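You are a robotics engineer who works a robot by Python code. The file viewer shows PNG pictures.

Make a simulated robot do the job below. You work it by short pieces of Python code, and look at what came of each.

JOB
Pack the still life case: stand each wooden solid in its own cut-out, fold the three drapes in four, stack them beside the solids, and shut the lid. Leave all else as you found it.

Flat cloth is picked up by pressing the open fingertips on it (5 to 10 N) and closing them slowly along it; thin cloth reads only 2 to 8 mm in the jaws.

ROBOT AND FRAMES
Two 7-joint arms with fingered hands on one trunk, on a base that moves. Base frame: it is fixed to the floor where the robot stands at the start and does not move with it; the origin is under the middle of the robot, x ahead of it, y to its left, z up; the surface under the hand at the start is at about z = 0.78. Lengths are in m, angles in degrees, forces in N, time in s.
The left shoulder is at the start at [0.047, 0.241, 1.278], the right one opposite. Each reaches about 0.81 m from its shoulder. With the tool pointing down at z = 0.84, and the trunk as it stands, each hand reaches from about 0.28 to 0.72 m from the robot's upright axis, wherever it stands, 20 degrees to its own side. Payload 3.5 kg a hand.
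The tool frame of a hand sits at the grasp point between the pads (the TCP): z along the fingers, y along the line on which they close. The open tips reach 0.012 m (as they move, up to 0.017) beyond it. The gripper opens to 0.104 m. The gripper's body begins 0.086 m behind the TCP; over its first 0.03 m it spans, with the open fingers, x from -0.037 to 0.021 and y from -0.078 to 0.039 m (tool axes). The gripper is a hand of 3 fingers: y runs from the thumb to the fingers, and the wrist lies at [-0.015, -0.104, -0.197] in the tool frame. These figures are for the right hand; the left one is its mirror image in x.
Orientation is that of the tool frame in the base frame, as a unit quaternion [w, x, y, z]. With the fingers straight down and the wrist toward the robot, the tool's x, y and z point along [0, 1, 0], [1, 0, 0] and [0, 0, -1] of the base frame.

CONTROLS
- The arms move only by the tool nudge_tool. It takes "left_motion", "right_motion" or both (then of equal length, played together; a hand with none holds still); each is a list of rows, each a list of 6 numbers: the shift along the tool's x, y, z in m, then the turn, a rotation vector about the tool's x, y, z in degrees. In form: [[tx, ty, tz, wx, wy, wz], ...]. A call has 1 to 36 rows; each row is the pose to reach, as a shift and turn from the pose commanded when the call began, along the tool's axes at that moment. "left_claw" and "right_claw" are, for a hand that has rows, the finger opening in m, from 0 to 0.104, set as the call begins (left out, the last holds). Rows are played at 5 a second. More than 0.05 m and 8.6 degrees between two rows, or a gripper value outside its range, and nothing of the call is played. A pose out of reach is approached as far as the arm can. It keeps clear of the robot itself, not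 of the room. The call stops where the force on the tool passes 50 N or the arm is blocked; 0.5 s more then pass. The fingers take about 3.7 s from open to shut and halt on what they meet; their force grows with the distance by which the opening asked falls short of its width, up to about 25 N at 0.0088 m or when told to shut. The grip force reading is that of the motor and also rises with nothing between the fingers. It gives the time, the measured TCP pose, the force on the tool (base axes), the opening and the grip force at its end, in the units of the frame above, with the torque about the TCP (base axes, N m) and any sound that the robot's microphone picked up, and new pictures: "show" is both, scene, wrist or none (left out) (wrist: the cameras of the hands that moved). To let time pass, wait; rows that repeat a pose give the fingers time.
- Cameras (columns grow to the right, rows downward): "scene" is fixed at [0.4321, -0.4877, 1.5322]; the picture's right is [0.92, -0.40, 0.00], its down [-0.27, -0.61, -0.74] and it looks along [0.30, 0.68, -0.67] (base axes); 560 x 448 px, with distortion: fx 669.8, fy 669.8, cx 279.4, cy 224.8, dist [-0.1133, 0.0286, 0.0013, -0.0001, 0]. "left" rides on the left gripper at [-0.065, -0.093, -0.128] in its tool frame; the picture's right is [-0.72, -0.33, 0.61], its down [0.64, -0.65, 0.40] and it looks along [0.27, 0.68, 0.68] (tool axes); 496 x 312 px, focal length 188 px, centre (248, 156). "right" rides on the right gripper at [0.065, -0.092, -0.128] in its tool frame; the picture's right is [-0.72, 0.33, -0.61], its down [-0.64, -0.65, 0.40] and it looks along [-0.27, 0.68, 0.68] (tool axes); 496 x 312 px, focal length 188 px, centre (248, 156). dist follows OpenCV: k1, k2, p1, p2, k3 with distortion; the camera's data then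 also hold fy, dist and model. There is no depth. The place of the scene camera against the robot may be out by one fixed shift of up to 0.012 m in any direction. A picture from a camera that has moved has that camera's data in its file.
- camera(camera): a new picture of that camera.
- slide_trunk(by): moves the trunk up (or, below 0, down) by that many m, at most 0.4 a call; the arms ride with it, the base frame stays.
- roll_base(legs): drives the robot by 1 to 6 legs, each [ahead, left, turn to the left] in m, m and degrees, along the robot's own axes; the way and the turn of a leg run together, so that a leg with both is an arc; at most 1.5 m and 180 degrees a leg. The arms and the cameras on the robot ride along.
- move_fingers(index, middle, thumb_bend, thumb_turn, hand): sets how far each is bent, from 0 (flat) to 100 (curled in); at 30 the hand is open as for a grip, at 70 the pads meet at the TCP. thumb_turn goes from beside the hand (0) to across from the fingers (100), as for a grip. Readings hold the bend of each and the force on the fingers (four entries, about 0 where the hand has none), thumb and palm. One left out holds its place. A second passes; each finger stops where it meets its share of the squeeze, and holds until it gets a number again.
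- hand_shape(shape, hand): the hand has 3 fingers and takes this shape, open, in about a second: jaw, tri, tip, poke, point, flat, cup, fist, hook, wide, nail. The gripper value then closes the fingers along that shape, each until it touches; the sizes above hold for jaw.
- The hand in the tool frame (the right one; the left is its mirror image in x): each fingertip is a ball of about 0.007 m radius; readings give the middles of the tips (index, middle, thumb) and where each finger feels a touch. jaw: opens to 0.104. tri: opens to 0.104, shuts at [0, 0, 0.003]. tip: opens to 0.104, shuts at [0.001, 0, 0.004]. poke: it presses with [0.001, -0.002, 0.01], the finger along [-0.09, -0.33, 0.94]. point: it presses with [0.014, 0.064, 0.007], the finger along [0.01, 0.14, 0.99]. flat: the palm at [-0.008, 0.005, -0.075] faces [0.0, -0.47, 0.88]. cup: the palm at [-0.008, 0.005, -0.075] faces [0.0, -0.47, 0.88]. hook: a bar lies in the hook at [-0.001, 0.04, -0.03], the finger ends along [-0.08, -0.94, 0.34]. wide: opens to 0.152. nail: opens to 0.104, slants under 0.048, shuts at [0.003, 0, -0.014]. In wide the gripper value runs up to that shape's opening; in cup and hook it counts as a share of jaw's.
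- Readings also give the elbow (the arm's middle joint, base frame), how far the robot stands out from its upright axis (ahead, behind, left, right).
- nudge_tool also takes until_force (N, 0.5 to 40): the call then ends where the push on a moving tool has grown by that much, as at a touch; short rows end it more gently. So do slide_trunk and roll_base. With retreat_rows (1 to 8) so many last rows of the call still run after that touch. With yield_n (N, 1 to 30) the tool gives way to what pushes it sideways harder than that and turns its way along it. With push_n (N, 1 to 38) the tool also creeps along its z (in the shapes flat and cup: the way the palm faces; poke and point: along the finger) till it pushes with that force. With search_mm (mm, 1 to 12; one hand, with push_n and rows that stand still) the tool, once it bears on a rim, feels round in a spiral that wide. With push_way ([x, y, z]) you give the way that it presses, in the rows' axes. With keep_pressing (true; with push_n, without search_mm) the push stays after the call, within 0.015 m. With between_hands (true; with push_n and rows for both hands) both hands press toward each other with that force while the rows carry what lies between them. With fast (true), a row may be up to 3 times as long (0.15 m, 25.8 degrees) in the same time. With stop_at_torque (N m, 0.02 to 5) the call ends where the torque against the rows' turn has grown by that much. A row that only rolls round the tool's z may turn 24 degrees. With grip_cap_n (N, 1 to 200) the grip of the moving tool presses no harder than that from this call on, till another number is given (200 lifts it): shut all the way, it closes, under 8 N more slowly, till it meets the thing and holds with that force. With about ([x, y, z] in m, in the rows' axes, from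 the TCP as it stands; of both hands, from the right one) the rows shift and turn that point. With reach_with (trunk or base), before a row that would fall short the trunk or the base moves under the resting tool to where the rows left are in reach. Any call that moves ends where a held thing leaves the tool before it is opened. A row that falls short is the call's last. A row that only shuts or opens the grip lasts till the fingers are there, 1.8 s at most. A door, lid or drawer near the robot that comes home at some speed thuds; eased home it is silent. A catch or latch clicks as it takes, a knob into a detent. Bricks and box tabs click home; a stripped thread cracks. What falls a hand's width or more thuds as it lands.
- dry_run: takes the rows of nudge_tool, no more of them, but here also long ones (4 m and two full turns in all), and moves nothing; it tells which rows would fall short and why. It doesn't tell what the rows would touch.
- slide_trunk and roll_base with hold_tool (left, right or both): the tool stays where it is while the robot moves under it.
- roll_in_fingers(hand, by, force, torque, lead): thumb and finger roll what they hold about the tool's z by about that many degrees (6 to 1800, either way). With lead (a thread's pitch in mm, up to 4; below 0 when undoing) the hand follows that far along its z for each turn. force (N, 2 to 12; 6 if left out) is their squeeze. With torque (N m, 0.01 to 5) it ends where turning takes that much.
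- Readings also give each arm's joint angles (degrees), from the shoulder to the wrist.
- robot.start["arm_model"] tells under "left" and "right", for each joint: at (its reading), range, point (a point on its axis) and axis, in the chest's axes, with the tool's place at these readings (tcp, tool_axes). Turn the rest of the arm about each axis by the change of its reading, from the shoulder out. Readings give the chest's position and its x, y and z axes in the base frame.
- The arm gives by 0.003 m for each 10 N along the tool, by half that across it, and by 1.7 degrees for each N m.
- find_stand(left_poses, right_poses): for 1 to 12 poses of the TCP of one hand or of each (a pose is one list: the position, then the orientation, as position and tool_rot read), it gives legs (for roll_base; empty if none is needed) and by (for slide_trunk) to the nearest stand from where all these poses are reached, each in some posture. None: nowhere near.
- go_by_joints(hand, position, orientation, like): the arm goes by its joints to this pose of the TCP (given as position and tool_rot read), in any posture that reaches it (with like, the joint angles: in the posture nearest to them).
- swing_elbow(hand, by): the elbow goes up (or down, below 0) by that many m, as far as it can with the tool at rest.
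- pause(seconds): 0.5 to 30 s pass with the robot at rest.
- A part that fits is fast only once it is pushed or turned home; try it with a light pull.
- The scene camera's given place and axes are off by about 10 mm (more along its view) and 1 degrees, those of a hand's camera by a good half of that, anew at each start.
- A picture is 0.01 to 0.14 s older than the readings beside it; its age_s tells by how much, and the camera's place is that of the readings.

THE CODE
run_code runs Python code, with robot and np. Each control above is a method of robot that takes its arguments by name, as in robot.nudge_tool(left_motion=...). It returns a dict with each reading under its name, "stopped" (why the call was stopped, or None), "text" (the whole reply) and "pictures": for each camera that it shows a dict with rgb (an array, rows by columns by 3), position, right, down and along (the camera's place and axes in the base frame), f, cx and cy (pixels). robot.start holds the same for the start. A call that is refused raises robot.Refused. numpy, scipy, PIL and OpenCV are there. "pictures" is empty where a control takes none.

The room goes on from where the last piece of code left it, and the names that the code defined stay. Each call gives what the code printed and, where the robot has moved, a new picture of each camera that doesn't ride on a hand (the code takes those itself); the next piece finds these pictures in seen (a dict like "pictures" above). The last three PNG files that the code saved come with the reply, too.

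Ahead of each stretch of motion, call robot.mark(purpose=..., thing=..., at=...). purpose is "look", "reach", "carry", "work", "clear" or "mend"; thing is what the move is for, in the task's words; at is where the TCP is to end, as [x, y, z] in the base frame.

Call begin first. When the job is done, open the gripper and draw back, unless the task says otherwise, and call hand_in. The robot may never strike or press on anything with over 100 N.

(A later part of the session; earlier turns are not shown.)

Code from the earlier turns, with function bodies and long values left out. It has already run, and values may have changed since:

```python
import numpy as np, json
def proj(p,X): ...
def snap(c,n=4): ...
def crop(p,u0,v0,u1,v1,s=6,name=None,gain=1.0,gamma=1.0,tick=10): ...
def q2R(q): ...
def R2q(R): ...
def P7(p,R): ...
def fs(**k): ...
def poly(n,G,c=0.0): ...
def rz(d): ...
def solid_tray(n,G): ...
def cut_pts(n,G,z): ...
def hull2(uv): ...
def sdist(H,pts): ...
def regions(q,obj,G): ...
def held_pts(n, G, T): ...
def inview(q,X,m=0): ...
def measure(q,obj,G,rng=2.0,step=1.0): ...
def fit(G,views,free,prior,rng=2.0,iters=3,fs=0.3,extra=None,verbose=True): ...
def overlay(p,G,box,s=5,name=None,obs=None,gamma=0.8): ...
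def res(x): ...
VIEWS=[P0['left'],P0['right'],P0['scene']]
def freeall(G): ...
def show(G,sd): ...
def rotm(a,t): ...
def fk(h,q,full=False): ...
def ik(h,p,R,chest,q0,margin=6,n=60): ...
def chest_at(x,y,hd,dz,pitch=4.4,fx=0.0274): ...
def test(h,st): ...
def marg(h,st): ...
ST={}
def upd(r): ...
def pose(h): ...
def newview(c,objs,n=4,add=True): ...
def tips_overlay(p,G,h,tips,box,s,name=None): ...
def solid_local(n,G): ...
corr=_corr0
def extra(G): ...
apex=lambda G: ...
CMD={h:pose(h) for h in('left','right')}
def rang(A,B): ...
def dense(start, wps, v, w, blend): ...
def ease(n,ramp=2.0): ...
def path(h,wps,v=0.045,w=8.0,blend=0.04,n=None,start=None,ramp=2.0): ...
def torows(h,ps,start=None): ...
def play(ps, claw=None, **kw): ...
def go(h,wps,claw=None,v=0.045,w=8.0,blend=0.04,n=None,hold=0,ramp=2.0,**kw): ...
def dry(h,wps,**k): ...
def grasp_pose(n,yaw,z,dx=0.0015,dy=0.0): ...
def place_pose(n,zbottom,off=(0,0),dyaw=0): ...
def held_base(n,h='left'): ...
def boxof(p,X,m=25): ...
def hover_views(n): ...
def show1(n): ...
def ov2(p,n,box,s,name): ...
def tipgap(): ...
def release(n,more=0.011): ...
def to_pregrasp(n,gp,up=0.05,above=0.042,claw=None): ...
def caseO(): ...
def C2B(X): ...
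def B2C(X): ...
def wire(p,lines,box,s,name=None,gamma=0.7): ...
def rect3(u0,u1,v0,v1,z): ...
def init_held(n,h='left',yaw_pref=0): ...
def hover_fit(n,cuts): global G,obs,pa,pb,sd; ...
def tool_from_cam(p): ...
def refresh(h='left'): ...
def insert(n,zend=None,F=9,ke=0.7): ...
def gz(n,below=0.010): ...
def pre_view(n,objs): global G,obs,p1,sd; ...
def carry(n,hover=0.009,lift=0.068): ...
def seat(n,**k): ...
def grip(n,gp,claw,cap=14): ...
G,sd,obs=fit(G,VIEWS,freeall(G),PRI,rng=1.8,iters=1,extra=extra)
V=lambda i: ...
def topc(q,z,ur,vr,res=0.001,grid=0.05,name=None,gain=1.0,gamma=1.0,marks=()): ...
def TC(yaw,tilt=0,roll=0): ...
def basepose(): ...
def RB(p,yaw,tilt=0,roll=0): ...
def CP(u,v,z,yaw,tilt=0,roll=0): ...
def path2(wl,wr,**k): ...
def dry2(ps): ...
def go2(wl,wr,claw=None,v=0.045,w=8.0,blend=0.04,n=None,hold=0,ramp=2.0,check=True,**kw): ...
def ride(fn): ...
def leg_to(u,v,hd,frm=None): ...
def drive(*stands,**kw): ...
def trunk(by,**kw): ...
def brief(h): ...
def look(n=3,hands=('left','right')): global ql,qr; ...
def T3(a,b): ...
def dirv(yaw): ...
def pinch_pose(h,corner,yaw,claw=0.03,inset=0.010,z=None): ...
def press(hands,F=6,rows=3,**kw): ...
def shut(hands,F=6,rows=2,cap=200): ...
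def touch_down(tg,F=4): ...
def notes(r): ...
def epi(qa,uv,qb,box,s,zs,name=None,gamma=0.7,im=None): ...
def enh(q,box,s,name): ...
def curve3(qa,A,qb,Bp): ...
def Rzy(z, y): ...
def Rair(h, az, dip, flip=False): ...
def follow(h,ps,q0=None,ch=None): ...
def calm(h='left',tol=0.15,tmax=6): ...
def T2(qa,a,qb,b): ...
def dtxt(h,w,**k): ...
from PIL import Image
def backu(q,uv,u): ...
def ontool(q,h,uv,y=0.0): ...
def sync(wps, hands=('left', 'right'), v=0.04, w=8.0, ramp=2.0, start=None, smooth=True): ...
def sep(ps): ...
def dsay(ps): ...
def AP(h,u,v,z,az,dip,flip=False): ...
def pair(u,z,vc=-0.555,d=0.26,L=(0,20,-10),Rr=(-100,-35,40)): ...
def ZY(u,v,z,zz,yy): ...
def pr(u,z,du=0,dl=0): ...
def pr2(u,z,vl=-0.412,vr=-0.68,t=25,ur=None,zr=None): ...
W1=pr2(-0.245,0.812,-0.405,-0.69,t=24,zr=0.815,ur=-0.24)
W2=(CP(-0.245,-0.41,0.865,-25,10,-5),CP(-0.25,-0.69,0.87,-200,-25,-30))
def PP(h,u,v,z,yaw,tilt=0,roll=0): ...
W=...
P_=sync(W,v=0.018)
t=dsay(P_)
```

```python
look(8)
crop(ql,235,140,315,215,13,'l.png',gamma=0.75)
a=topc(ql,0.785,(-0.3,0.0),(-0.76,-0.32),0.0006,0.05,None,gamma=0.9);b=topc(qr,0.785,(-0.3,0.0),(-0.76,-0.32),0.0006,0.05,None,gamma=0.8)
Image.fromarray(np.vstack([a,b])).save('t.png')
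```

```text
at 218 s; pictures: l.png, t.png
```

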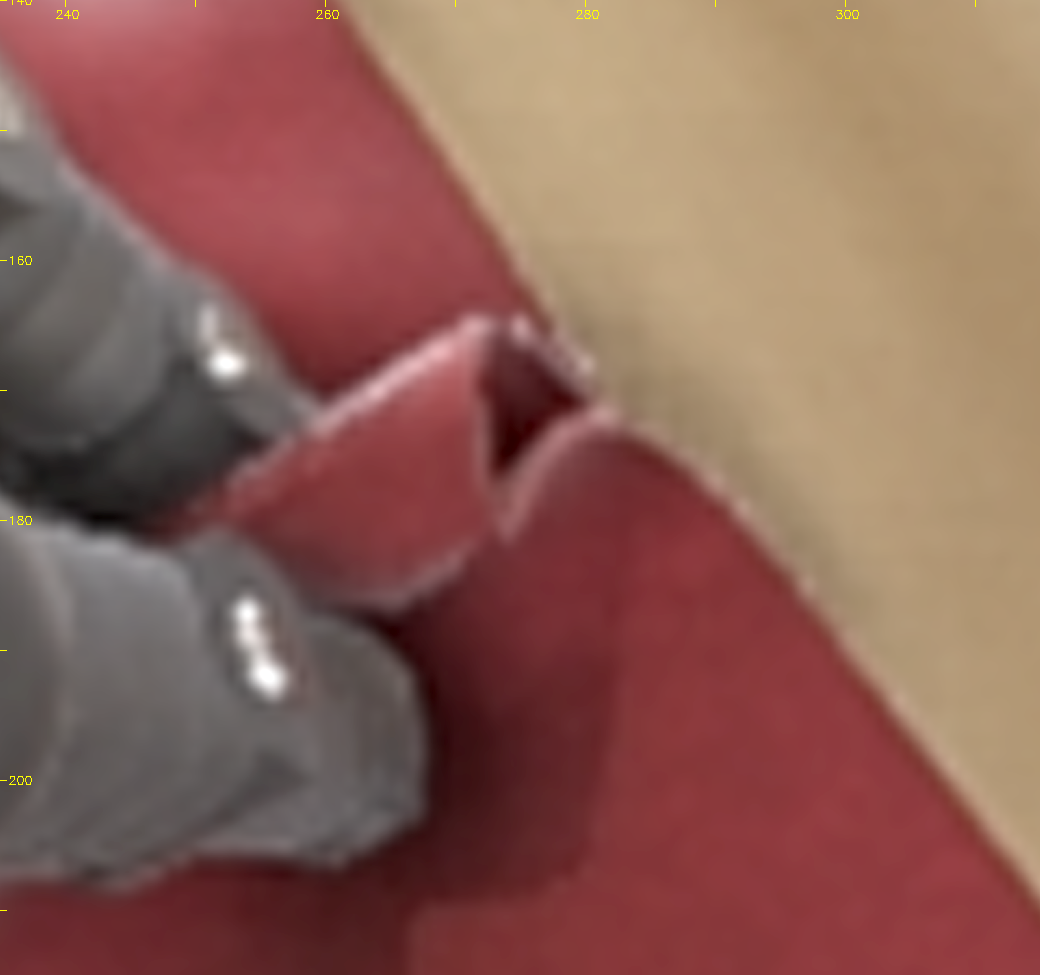

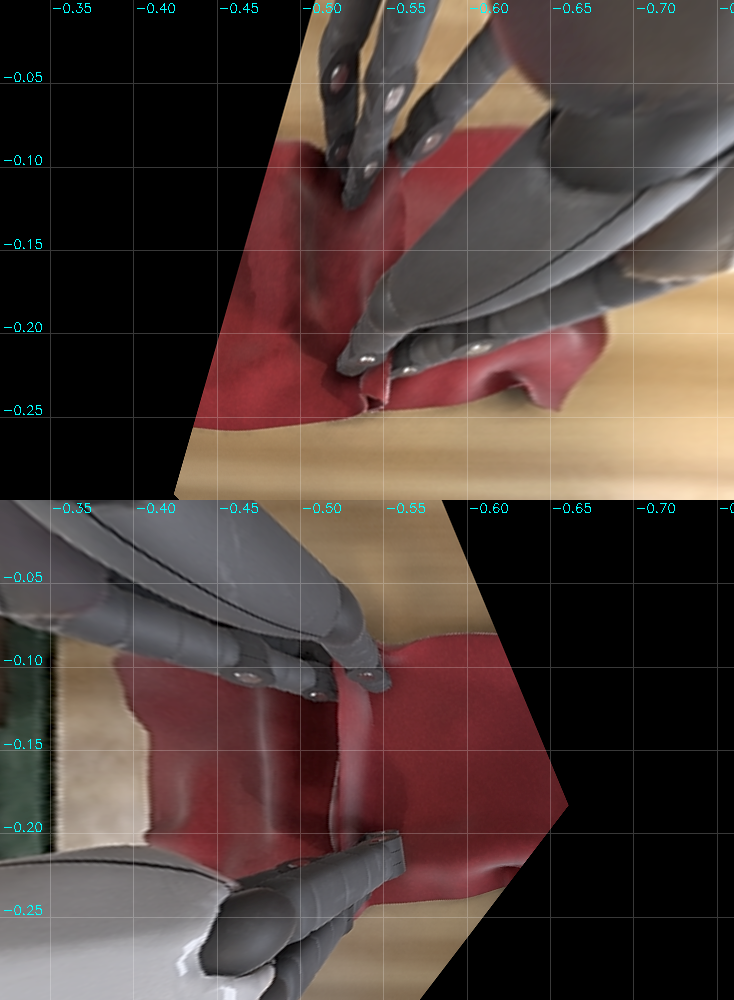

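```python
W=[(PP('left',-0.218,-0.545,0.85,-87),PP('right',-0.11,-0.538,0.85,93)),(PP('left',-0.21,-0.543,0.965,-90),PP('right',-0.10,-0.54,0.965,90))]
P_=sync(W,v=0.022); t=dsay(P_); print(t,len(P_['left']))
if t=='OK':
    robot.mark(purpose='work',thing='red drape',at=W[-1][1][0].tolist())
    play(P_)
    calm('left'); look(4)
    crop(ql,0,0,496,312,2.4,'l.png',tick=50,gamma=0.9)
    crop(qr,0,0,496,312,2.4,'r.png',tick=50,gamma=0.8)
```

```text
OK 10
left t=220.1 uvz=[-0.2116 -0.5427  0.962 ] yaw=-89.4 err=[ 0.5  0.2 -3. ]/0.6 F=[2.3, -0.6, -0.1] w=0.0000 g=7.1 ff=[0.0, 0.0, 0.0, 0.0, 0.0, 0.0] stop=
right t=220.1 uvz=[-0.102  -0.5404  0.9628] yaw=89.9 err=[-0.  -0.4 -2.2]/0.3 F=[-2.1, 0.4, 0.1] w=0.0000 g=7.0 ff=[0.0, 0.0, 0.0, 0.1, 0.0, 0.0] stop=
at 221 s; pictures: scene, l.png, r.png
```

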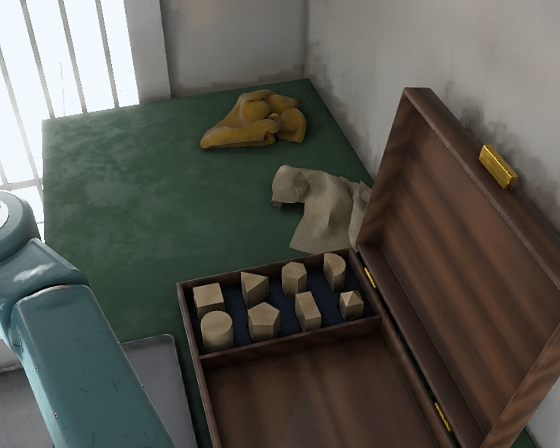

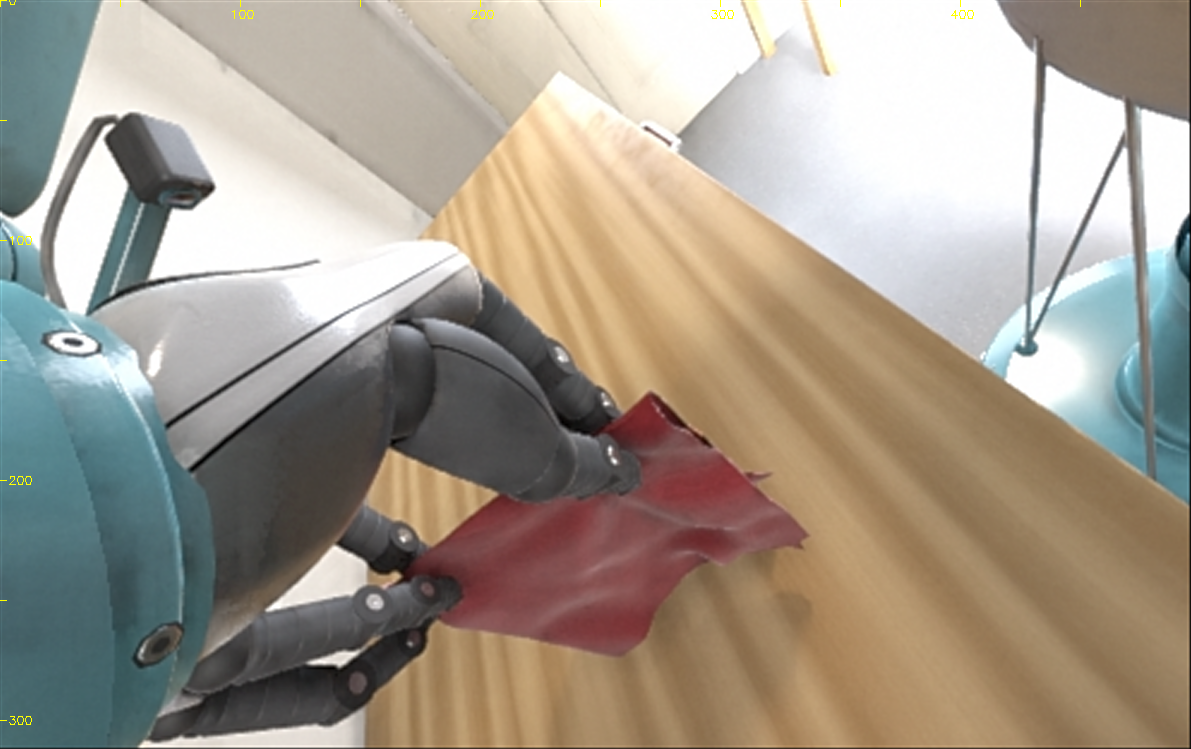

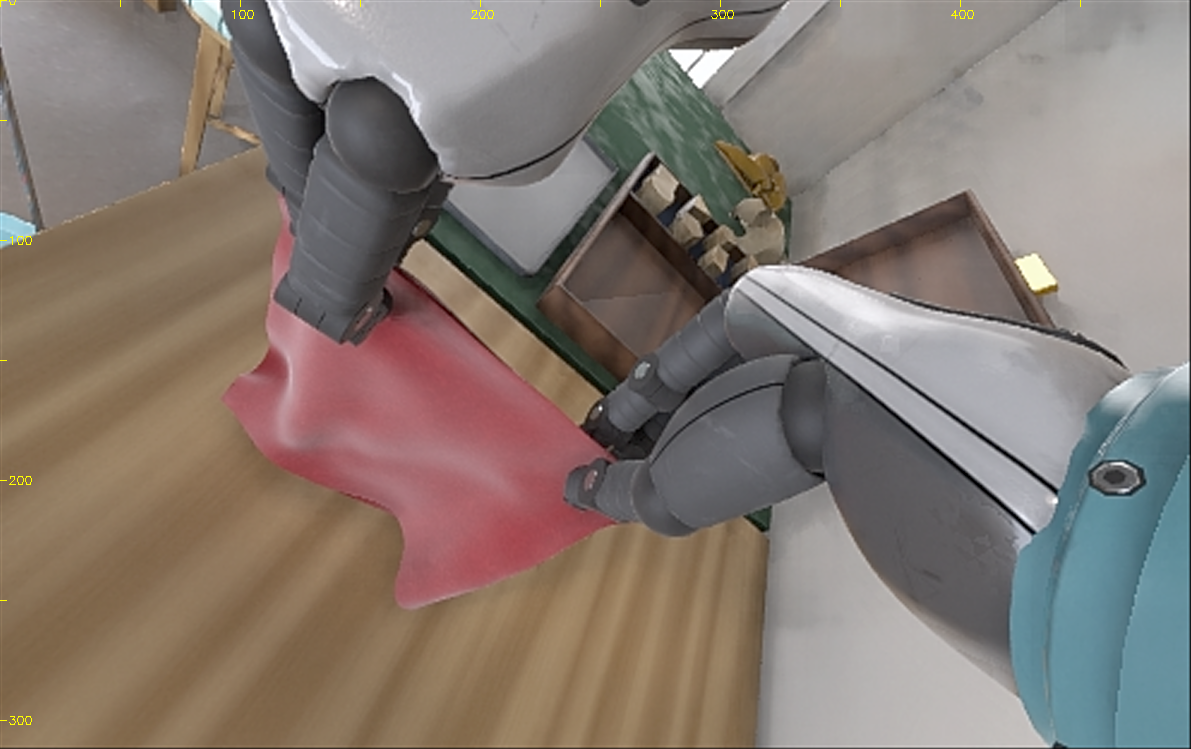

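```python
print({k:ST[k] for k in ST if 'stand' in k or 'out' in k or 'chest' in k}); print(ST['left_joint angles'],ST['right_joint angles'])
print('corner',T3((335,224),(93,166)),T3((260,273),(171,254)))
print(basepose())
o,hd=basepose(); b0=B2C(o)
def shifted(W,du,dv):
    d=C2B([du,dv,0])-C2B([0,0,0]); return [tuple((p[0]-d,p[1]) for p in w) for w in W]
def two(un,v,z,t=0,d=0.108,r=0): return (PP('left',un,v,z,-90,t,r),PP('right',un+d,v,z,90,-t,-r))
for bu,bv in((-0.59,-0.2),(-0.59,-0.26),(-0.59,-0.14)):
  for un in(-0.08,-0.06):
    W=[two(un,-0.27,0.985),two(un,-0.265,0.93),two(un,-0.19,0.86),two(un,-0.125,0.803,10)]
    print(bu,bv,un,dsay(sync(shifted(W,bu-b0[0],bv-b0[1]),v=0.04)))
```

```text
{'stands out': [0.62, 0.24, 0.43, 0.37], 'chest position': [0.0013, -0.3573, 1.1605], 'chest axes': [[0.9768, -0.1344, -0.1668], [0.1363, 0.9907, 0.0], [0.1653, -0.0227, 0.986]], "left joints allow a turn about the tool's z of": [80.0, -180.0], "right joints allow a turn about the tool's z of": [40.0, -40.0], 'right hand out of reach, approached as far as the arm can': "row 6 (row 6: the arm would meet the robot's body; short by 0.007 m and 0.0 degrees)"}
[97.7, 30.3, -87.2, 105.3, 99.2, -56.5, -17.4] [113.7, 15.1, -114.0, 71.3, -40.5, 49.7, 126.7]
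corner (array([-0.2362, -0.5317,  0.7752]), array([ 2.8, -8.3, 11.6,  1.2])) (array([-0.0469, -0.5549,  0.7048]), array([  5.1, -11. ,  13.1,  -3.4]))
(array([-0.0585, -0.3472,  0.    ]), -7.9)
-0.59 -0.2 -0.08 right hand would fall short: row 9, 10, 11 (row 9: the arm is stretched; short by 0.033 m and 3.0 degrees; the last pose is in rea
-0.59 -0.2 -0.06 right hand would fall short: row 8, 9, 10, 11, 12 (row 8: the arm is stretched; short by 0.032 m and 0.0 degrees; the last pose is
-0.59 -0.26 -0.08 right hand would fall short: row 6, 7, 8, 9, 10 (row 6: the arm is stretched; short by 0.004 m and 0.0 degrees; the last pose is i
-0.59 -0.26 -0.06 right hand would fall short: row 5, 6, 7, 8, 9, 10, 11 (row 5: the arm is stretched; short by 0.019 m and 0.0 degrees; the last po
-0.59 -0.14 -0.08 right hand would fall short: row 11, 12 (row 11: the arm is stretched; short by 0.022 m and 3.0 degrees; the last pose is in reach
-0.59 -0.14 -0.06 right hand would fall short: row 10, 11, 12, 13 (row 10: the arm is stretched; short by 0.019 m and 0.0 degrees; the last pose is
at 221 s; pictures: scene
```

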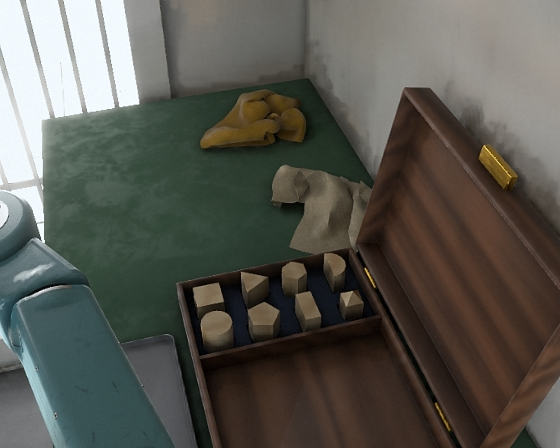

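```python
def two(un,v,z,t=0,d=0.107,r=0): return (PP('left',un,v,z,-90,t,r),PP('right',un+d,v,z,90,-t,-r))
print(B2C(C2B([0,0,0])+two(0,0,0,10,r=10)[0][1][:,2]).round(2),B2C(C2B([0,0,0])+two(0,0,0,10,r=10)[1][1][:,2]).round(2))
for bu,bv in((-0.585,-0.17),(-0.585,-0.22)):
  for un in(-0.08,-0.06):
   for r in(0,8):
    W=[two(un,-0.11,0.985),two(un,-0.11,0.93,r=r/2),two(un,-0.18,0.86,r=r),two(un,-0.245,0.803,-8,r=r)]
    print('right',bu,bv,un,r,dsay(sync(shifted(W,bu-b0[0],bv-b0[1]),v=0.04))[:110])
    W=[two(un,-0.27,0.985),two(un,-0.265,0.93,r=r/2),two(un,-0.19,0.86,r=r),two(un,-0.125,0.803,0,r=r*1.5)]
    print('left ',bu,bv,un,r,dsay(sync(shifted(W,bu-b0[0],bv-b0[1]),v=0.04))[:110])
```

```text
[ 0.17 -0.17 -0.97] [ 0.17 -0.17 -0.97]
right -0.585 -0.17 -0.08 0 OK
left  -0.585 -0.17 -0.08 0 right hand would fall short: row 11, 12 (row 11: the arm is stretched; short by 0.022 m and 0.0 degrees; the l
right -0.585 -0.17 -0.08 8 OK
left  -0.585 -0.17 -0.08 8 OK
right -0.585 -0.17 -0.06 0 right hand would fall short: row 4, 5, 6, 7, 8, 9, 10, 11 (row 4: the arm is stretched; short by 0.017 m and 0
left  -0.585 -0.17 -0.06 0 right hand would fall short: row 9, 10, 11, 12 (row 9: the arm is stretched; short by 0.016 m and 0.0 degrees;
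right -0.585 -0.17 -0.06 8 right hand would fall short: row 4, 5 (row 4: the arm is stretched; short by 0.016 m and 0.0 degrees; another 
left  -0.585 -0.17 -0.06 8 OK
right -0.585 -0.22 -0.08 0 right hand would fall short: row 4, 5, 6, 7, 8 (row 4: the arm is stretched; short by 0.005 m and 0.0 degrees;
left  -0.585 -0.22 -0.08 0 right hand would fall short: row 9, 10, 11 (row 9: the arm is stretched; short by 0.035 m and 0.0 degrees; the
right -0.585 -0.22 -0.08 8 right hand would fall short: row 4, 5, 6 (row 4: the arm is stretched; short by 0.005 m and 0.0 degrees; anoth
left  -0.585 -0.22 -0.08 8 OK
right -0.585 -0.22 -0.06 0 right hand would fall short: row 4, 5, 6, 7, 8, 9, 10, 11, 12 (row 4: the arm is stretched; short by 0.017 m a
left  -0.585 -0.22 -0.06 0 right hand would fall short: row 7, 8, 9, 10, 11 (row 7: the arm is stretched; short by 0.016 m and 0.0 degree
right -0.585 -0.22 -0.06 8 right hand would fall short: row 4, 5, 6, 7 (row 4: the arm is stretched; short by 0.017 m and 0.0 degrees; an
left  -0.585 -0.22 -0.06 8 right hand would fall short: row 10, 11 (row 10: the arm is stretched; short by 0.025 m and 1.0 degrees; the l
at 221 s; pictures: scene
```

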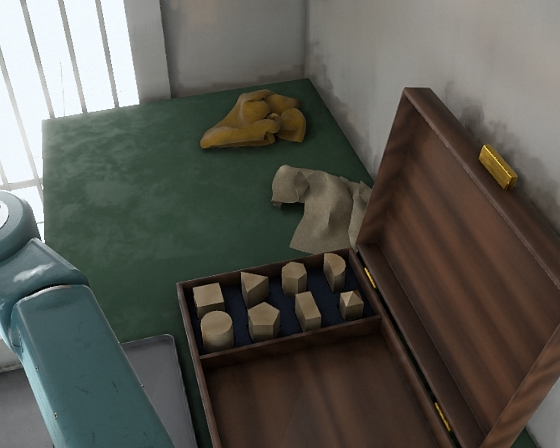

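```python
W=[two(-0.195,-0.53,1.0,d=0.107)]
robot.mark(purpose='carry',thing='red drape',at=C2B([0.035,-0.245,0.803]).tolist())
P_=sync(W,v=0.03); print(dsay(P_)); play(P_)
drive((-0.578,-0.165,0))
calm('left'); look(3); ps=snap('scene',2)
brief('left');brief('right')
crop(ql,0,0,496,312,2.4,'l.png',tick=50,gamma=0.9)
crop(qr,0,0,496,312,2.4,'r.png',tick=50,gamma=0.8)
```

```text
OK
left t=222.3 uvz=[-0.197  -0.5295  0.9972] yaw=-89.8 err=[ 0.   0.5 -2.8]/0.2 F=[0.6, 0.5, 0.2] w=0.0000 g=7.0 ff=[0.1, 0.0, 0.0, 0.0, 0.1, 0.1] stop=
right t=222.3 uvz=[-0.09   -0.5308  0.9972] yaw=89.9 err=[-0.1 -0.8 -2.8]/0.3 F=[-1.0, -0.1, -0.3] w=0.0000 g=7.4 ff=[0.0, 0.0, 0.0, 0.0, 0.0, 0.0] stop=
base [-0.581 -0.171] -0.2 chest [0.1256, 0.002, 1.1591] t 225.2 None
left t=225.2 uvz=[-0.1231 -0.1572  0.9969] yaw=-90.0 err=[ 0.   0.5 -2.8]/0.2 F=[1.1, 0.2, -0.1] w=0.0000 g=7.0 ff=[0.0, 0.0, 0.0, 0.0, 0.1, 0.0] stop=
right t=225.2 uvz=[-0.016  -0.1587  0.9972] yaw=89.9 err=[-0.1 -0.8 -2.8]/0.3 F=[-0.6, 0.1, 0.3] w=0.0000 g=6.9 ff=[0.1, 0.1, 0.0, 0.0, 0.0, 0.0] stop=
at 227 s; pictures: scene, l.png, r.png
```

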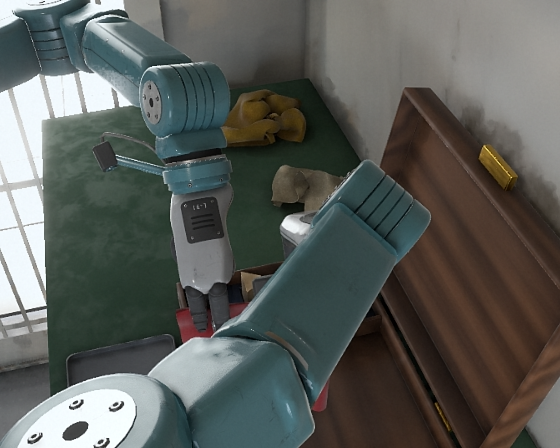

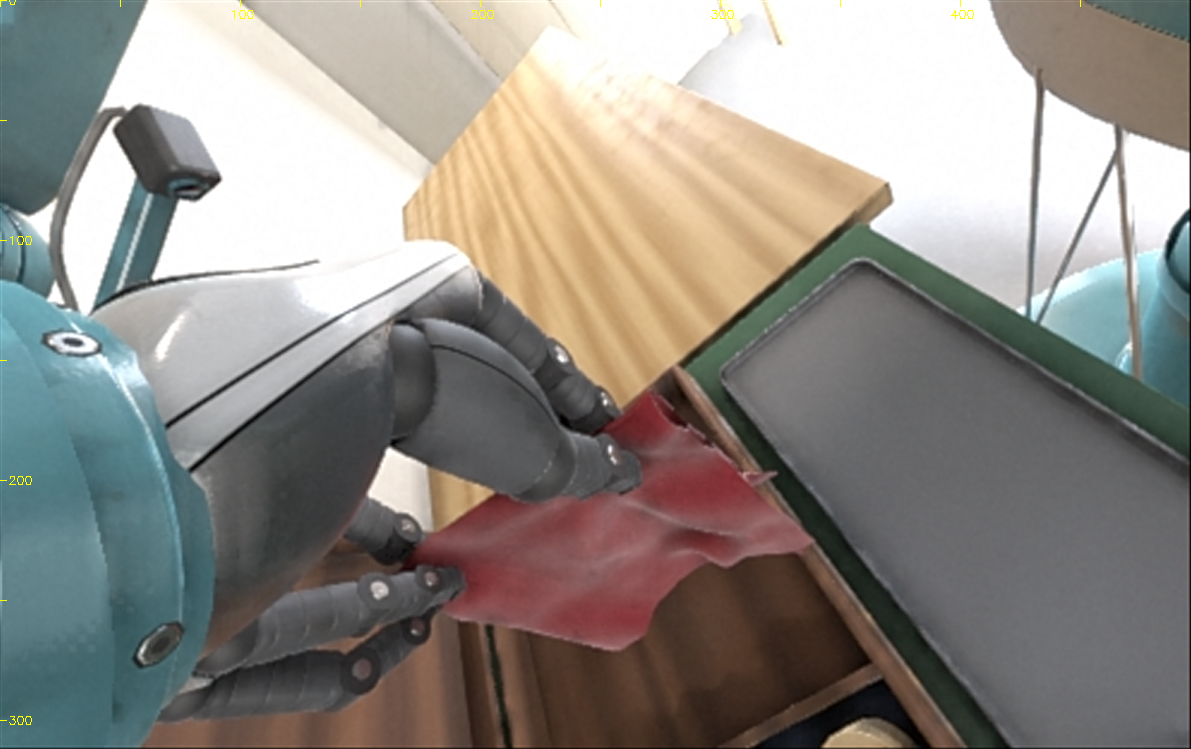

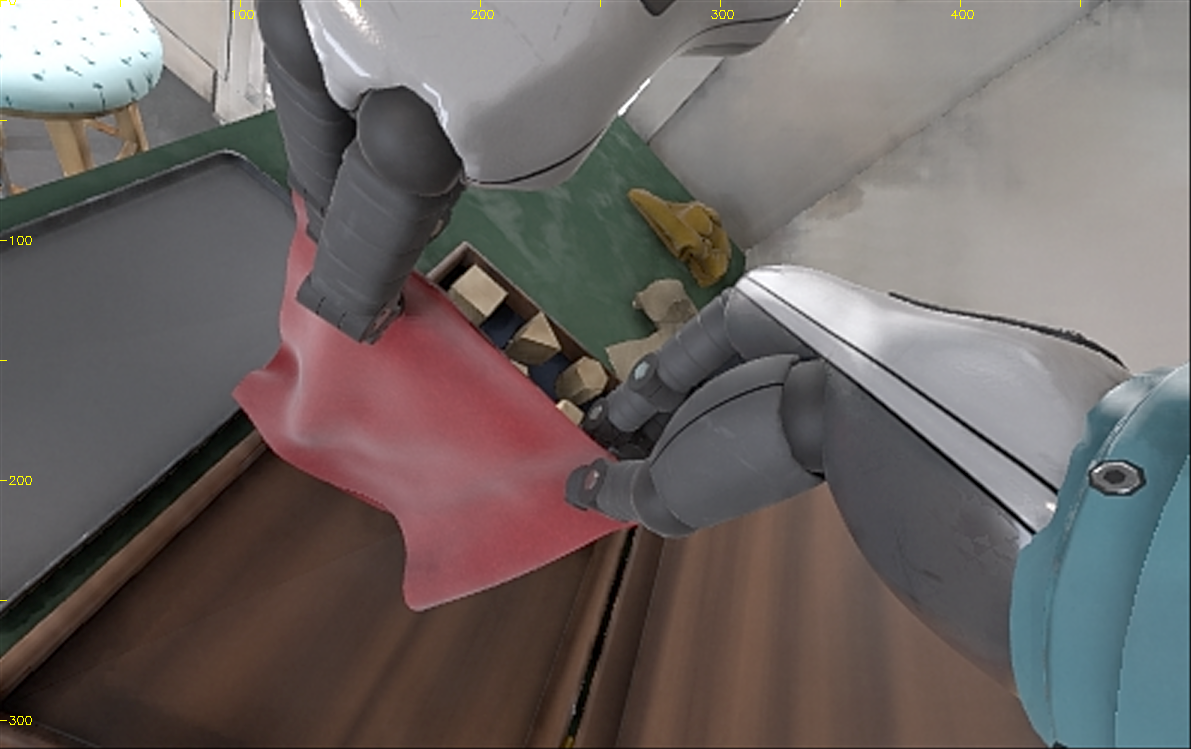

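```python
un=-0.072
W=[two(un-0.008,-0.105,0.97,r=3),two(un,-0.10,0.938,r=6),two(un,-0.13,0.912,r=8),two(un,-0.20,0.853,-5,r=8),two(un,-0.25,0.805,-10,r=8)]
P_=sync(W,v=0.02); t=dsay(P_); print(t,len(P_['left']))
if t=='OK':
    robot.mark(purpose='carry',thing='red drape',at=W[-1][1][0].tolist())
    play(P_)
    calm('left'); look(4)
    crop(ql,0,0,496,312,2.4,'l.png',tick=50,gamma=0.9)
    crop(qr,0,0,496,312,2.4,'r.png',tick=50,gamma=0.8)
```

```text
OK 18
left t=230.9 uvz=[-0.0738 -0.2491  0.8022] yaw=-89.9 err=[ 0.3  0.8 -2.5]/0.3 F=[2.6, 1.0, 0.3] w=0.0000 g=7.1 ff=[0.0, 0.0, 0.0, 0.0, 0.1, 0.0] stop=
right t=230.9 uvz=[ 0.0335 -0.2512  0.8033] yaw=90.0 err=[ 0.3 -1.3 -1.4]/0.4 F=[-1.6, 1.4, 3.2] w=0.0000 g=6.4 ff=[0.0, 0.0, 0.0, 0.0, 0.0, 0.0] stop=
at 231 s; pictures: scene, l.png, r.png
```

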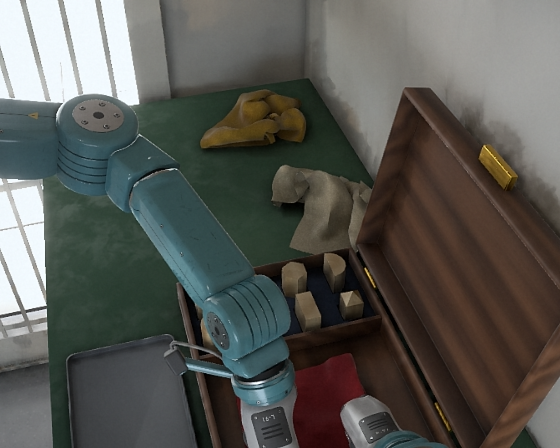

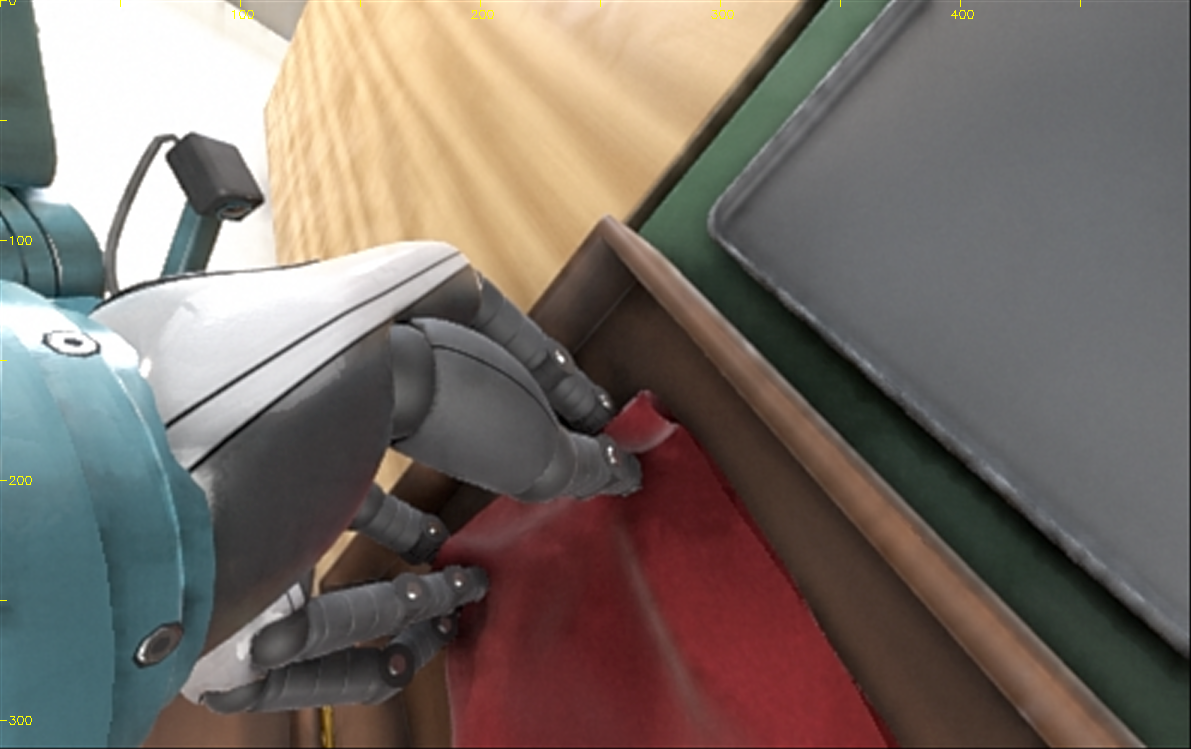

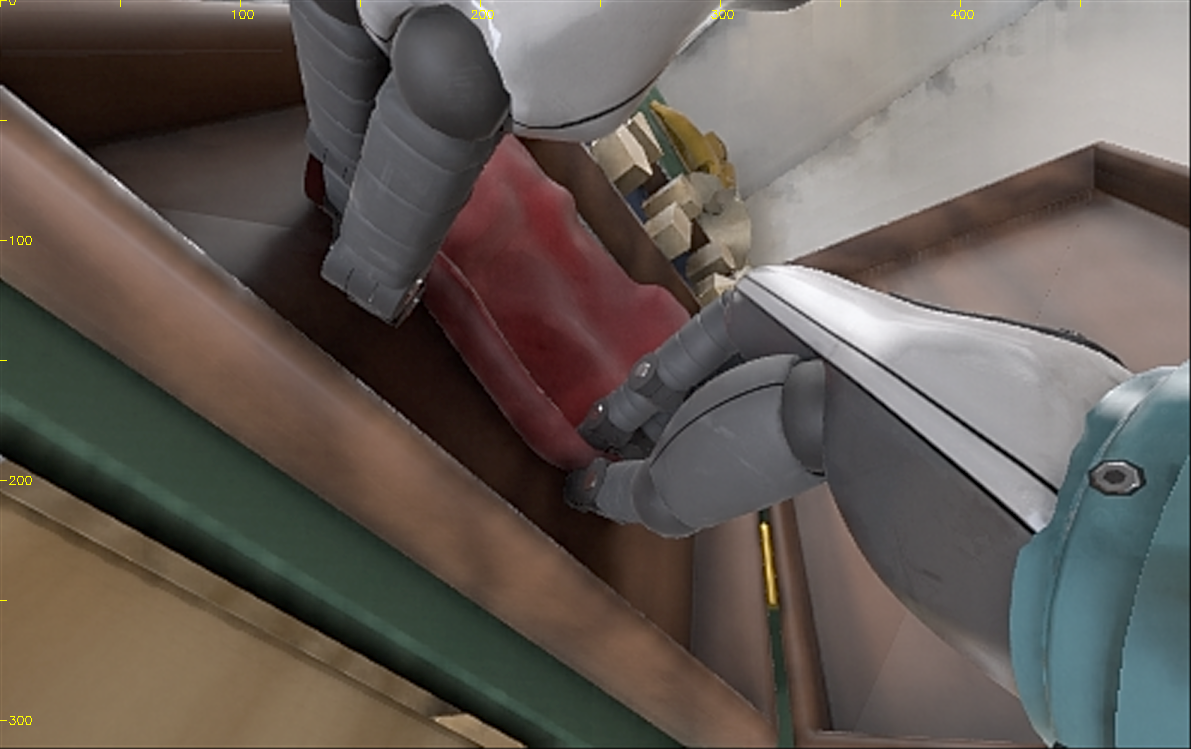

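```python
W=[two(un,-0.256,0.812,-8,r=8),two(un,-0.272,0.822,-4,r=8),two(un-0.01,-0.275,0.85,0,r=6),(CP(-0.12,-0.20,0.93,-75,5,5),CP(-0.02,-0.30,0.93,95,0,-5))]
P_=sync(W,v=0.016); P_={h:[CMD[h]]*3+p for h,p in P_.items()}; t=dsay(P_); print(t,len(P_['left']))
if t=='OK':
    robot.mark(purpose='clear',thing='red drape',at=W[-1][1][0].tolist())
    play(P_,{'left':0.018,'right':0.018})
    calm('left'); look(4)
    crop(ql,0,0,496,312,2.4,'l.png',tick=50,gamma=0.9)
    crop(qr,0,0,496,312,2.4,'r.png',tick=50,gamma=0.8)
    a=topc(ql,0.792,(-0.15,0.15),(-0.33,0.0),0.0006,0.05,None,gamma=0.9);b=topc(qr,0.792,(-0.15,0.15),(-0.33,0.0),0.0006,0.05,None,gamma=0.8)
    Image.fromarray(np.hstack([a,b])).save('t.png')
```

```text
OK 17
left t=235.5 uvz=[-0.1196 -0.1986  0.9273] yaw=-74.7 err=[ 0.6  1.3 -2.7]/0.4 F=[1.0, -0.6, -0.3] w=0.0179 g=0.1 ff=[0.0, 0.0, 0.0, 0.0, 0.0, 0.1] stop=
right t=235.5 uvz=[-0.02   -0.3014  0.9276] yaw=94.6 err=[-0.2 -1.4 -2.4]/0.7 F=[0.1, 0.0, 0.7] w=0.0181 g=0.1 ff=[0.0, 0.0, 0.1, 0.1, 0.0, 0.1] stop=
at 236 s; pictures: scene, l.png, r.png, t.png
```

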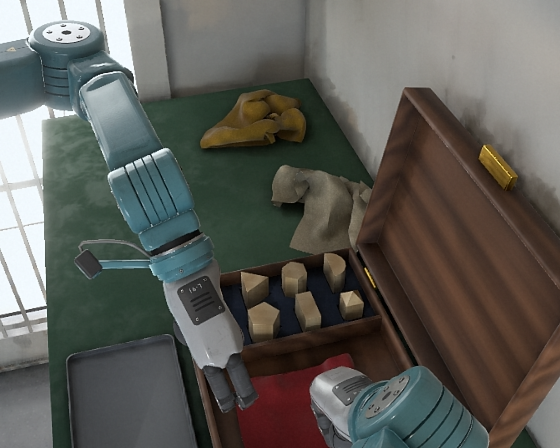

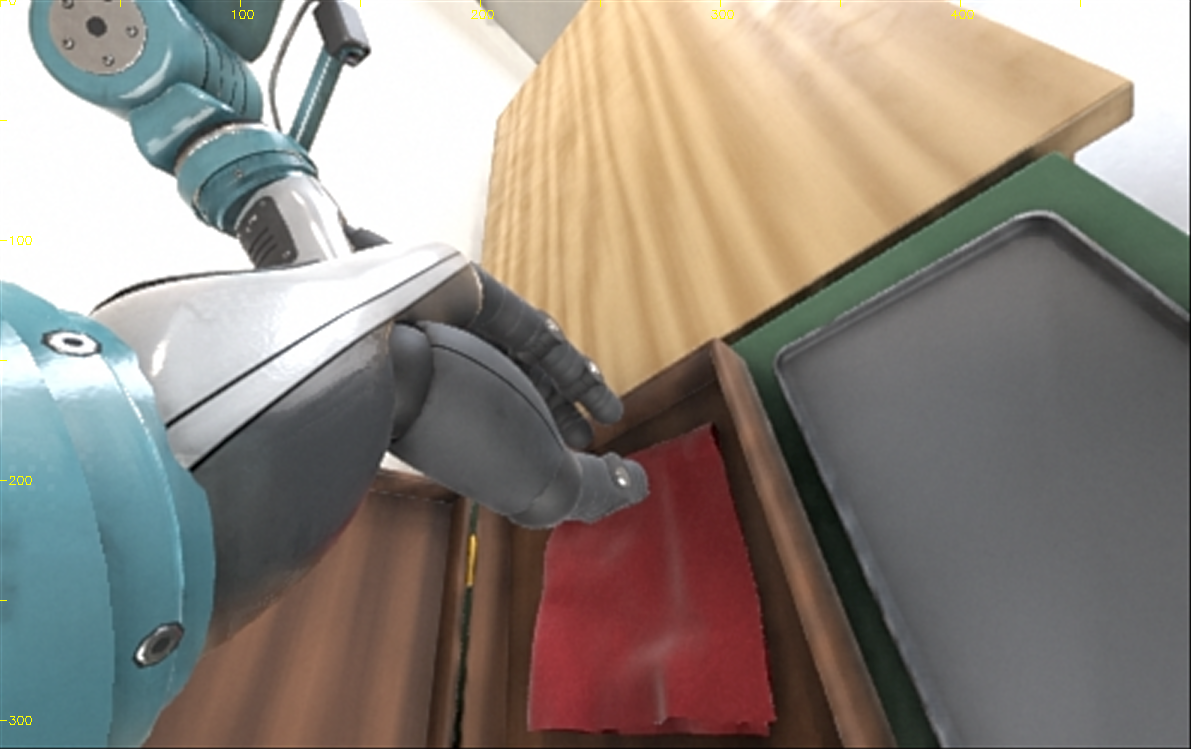

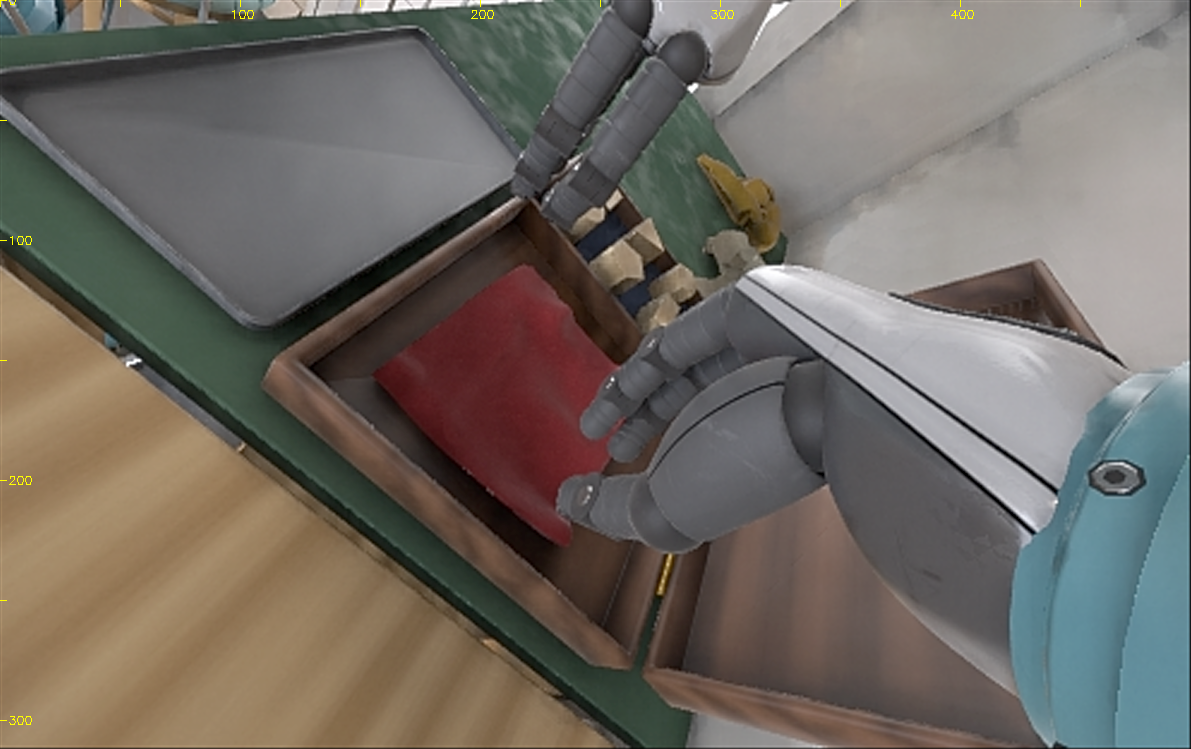

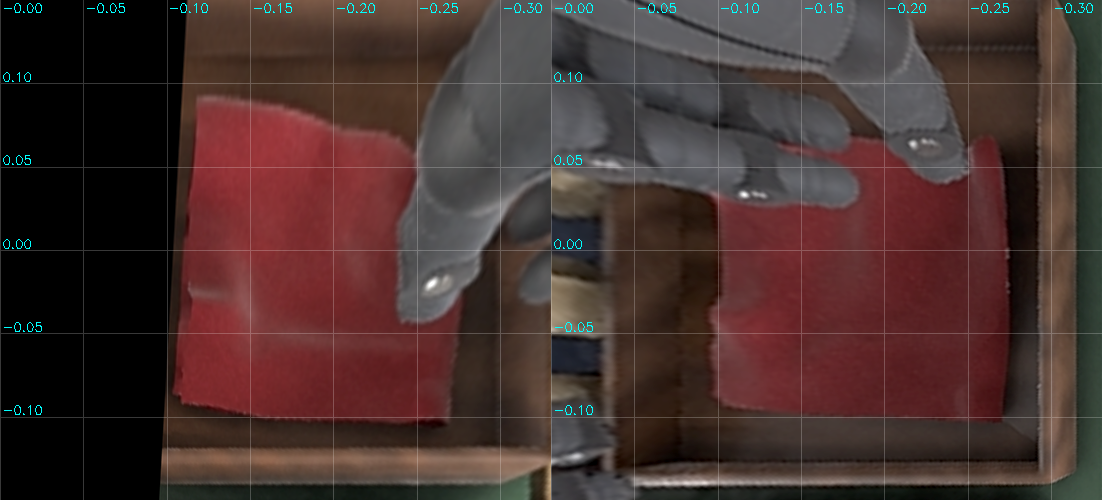

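```python
ps=snap('scene',8); qs=corr(ps,G)
crop(qs,255,150,385,265,8,'s.png',gamma=0.75)
crop(qs,190,75,320,165,8,'s2.png',gamma=0.7)
topc(qs,0.783,(-0.08,0.28),(0.04,0.66),0.0006,0.05,'t.png',gamma=0.75)
```

```text
at 236 s; pictures: s.png, s2.png, t.png
```

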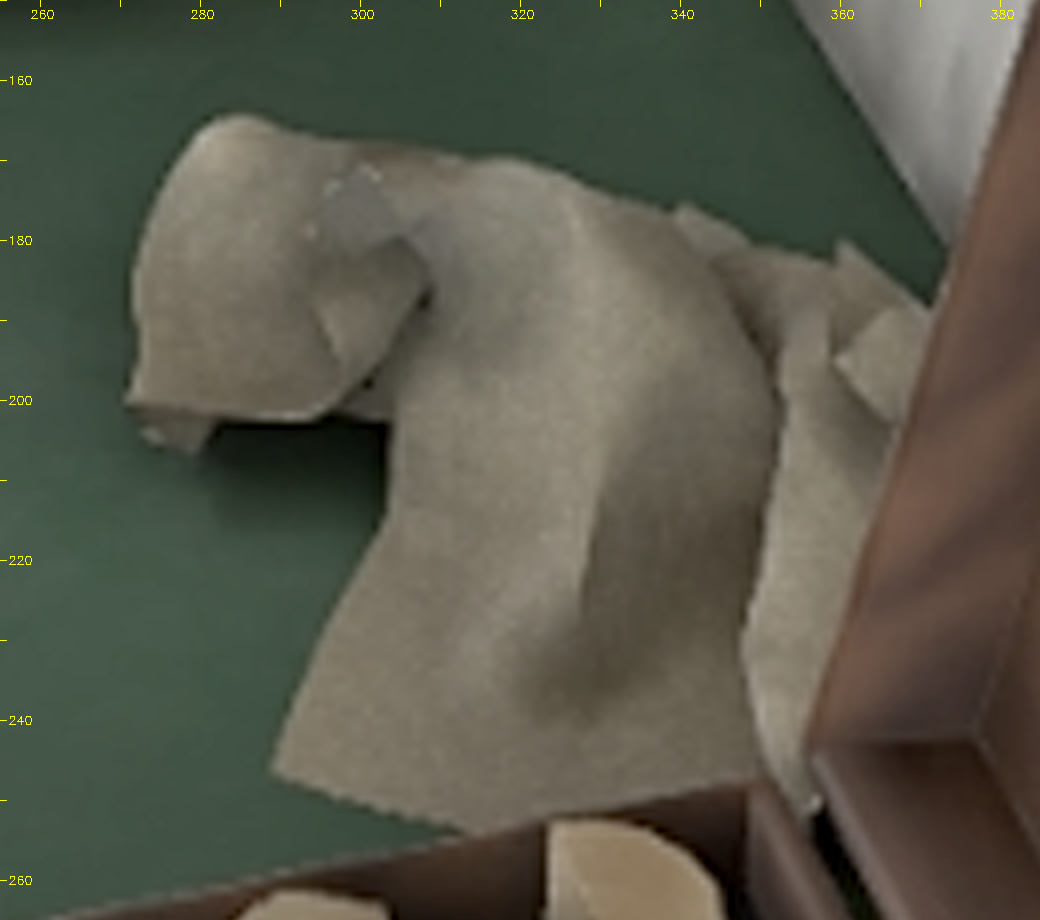

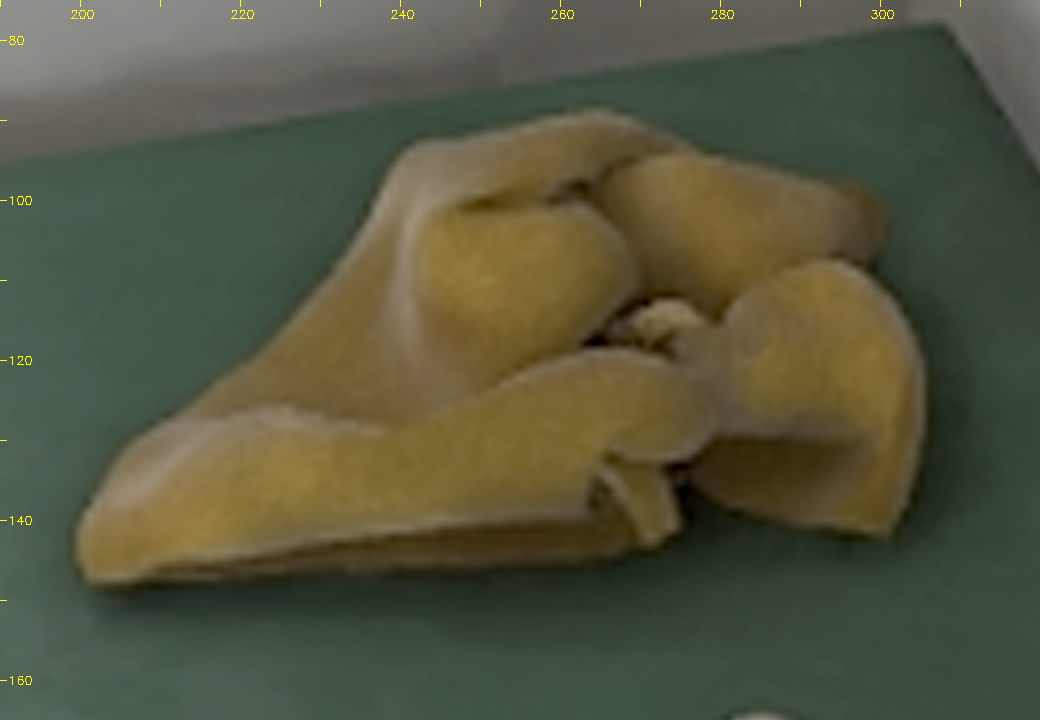

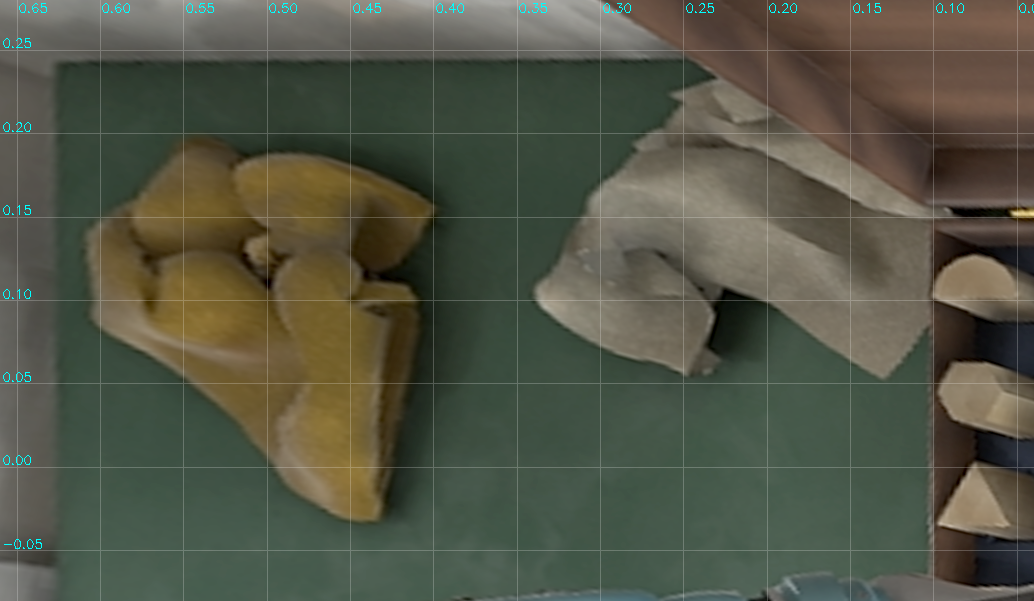

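```python
X=C2B([0.10,0.26,0.81]); rows=[]
for i in range(len(VIEWS)):
    q=V(i)
    if q['cam']=='scene': continue
    uv=proj(q,X); d=np.linalg.norm(X-np.array(q['position'])); fwd=(X-np.array(q['position']))@np.array(q['along'])
    if fwd>0 and 10<uv[0]<486 and 10<uv[1]<302: rows.append((round(d,2),i,q['cam'],uv.round().tolist(),B2C(np.array(q['position'])).round(2).tolist()))
rows.sort(); print(*rows[:12],sep='\n')
ims=[]
for d,i,c,uv,_ in rows[:6]:
    u0=int(np.clip(uv[0]-50,0,396));v0=int(np.clip(uv[1]-45,0,222)); ims.append(crop(V(i),u0,v0,u0+100,v0+90,5,None,gamma=0.8))
Image.fromarray(np.vstack([np.hstack(ims[:3]),np.hstack(ims[3:6])])).save('t.png')
```

```text
(np.float64(0.34), 7, 'left', [141.0, 292.0], [-0.0, -0.03, 0.97])
(np.float64(0.34), 9, 'left', [132.0, 292.0], [-0.0, -0.03, 0.96])
(np.float64(0.37), 15, 'left', [147.0, 244.0], [-0.07, -0.03, 0.97])
(np.float64(0.4), 21, 'left', [147.0, 212.0], [-0.13, -0.03, 0.97])
(np.float64(0.42), 18, 'left', [122.0, 265.0], [-0.07, -0.09, 0.97])
(np.float64(0.44), 27, 'left', [145.0, 184.0], [-0.2, -0.03, 0.97])
(np.float64(0.45), 24, 'left', [127.0, 229.0], [-0.13, -0.09, 0.97])
(np.float64(0.49), 30, 'left', [183.0, 109.0], [-0.13, -0.14, 0.98])
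(np.float64(0.62), 26, 'left', [126.0, 187.0], [-0.38, -0.08, 0.99])
(np.float64(0.64), 0, 'left', [229.0, 170.0], [-0.29, -0.04, 1.22])
(np.float64(0.64), 3, 'left', [197.0, 289.0], [-0.19, -0.14, 1.22])
(np.float64(0.65), 17, 'left', [151.0, 133.0], [-0.24, -0.26, 0.99])
at 236 s; pictures: t.png
```

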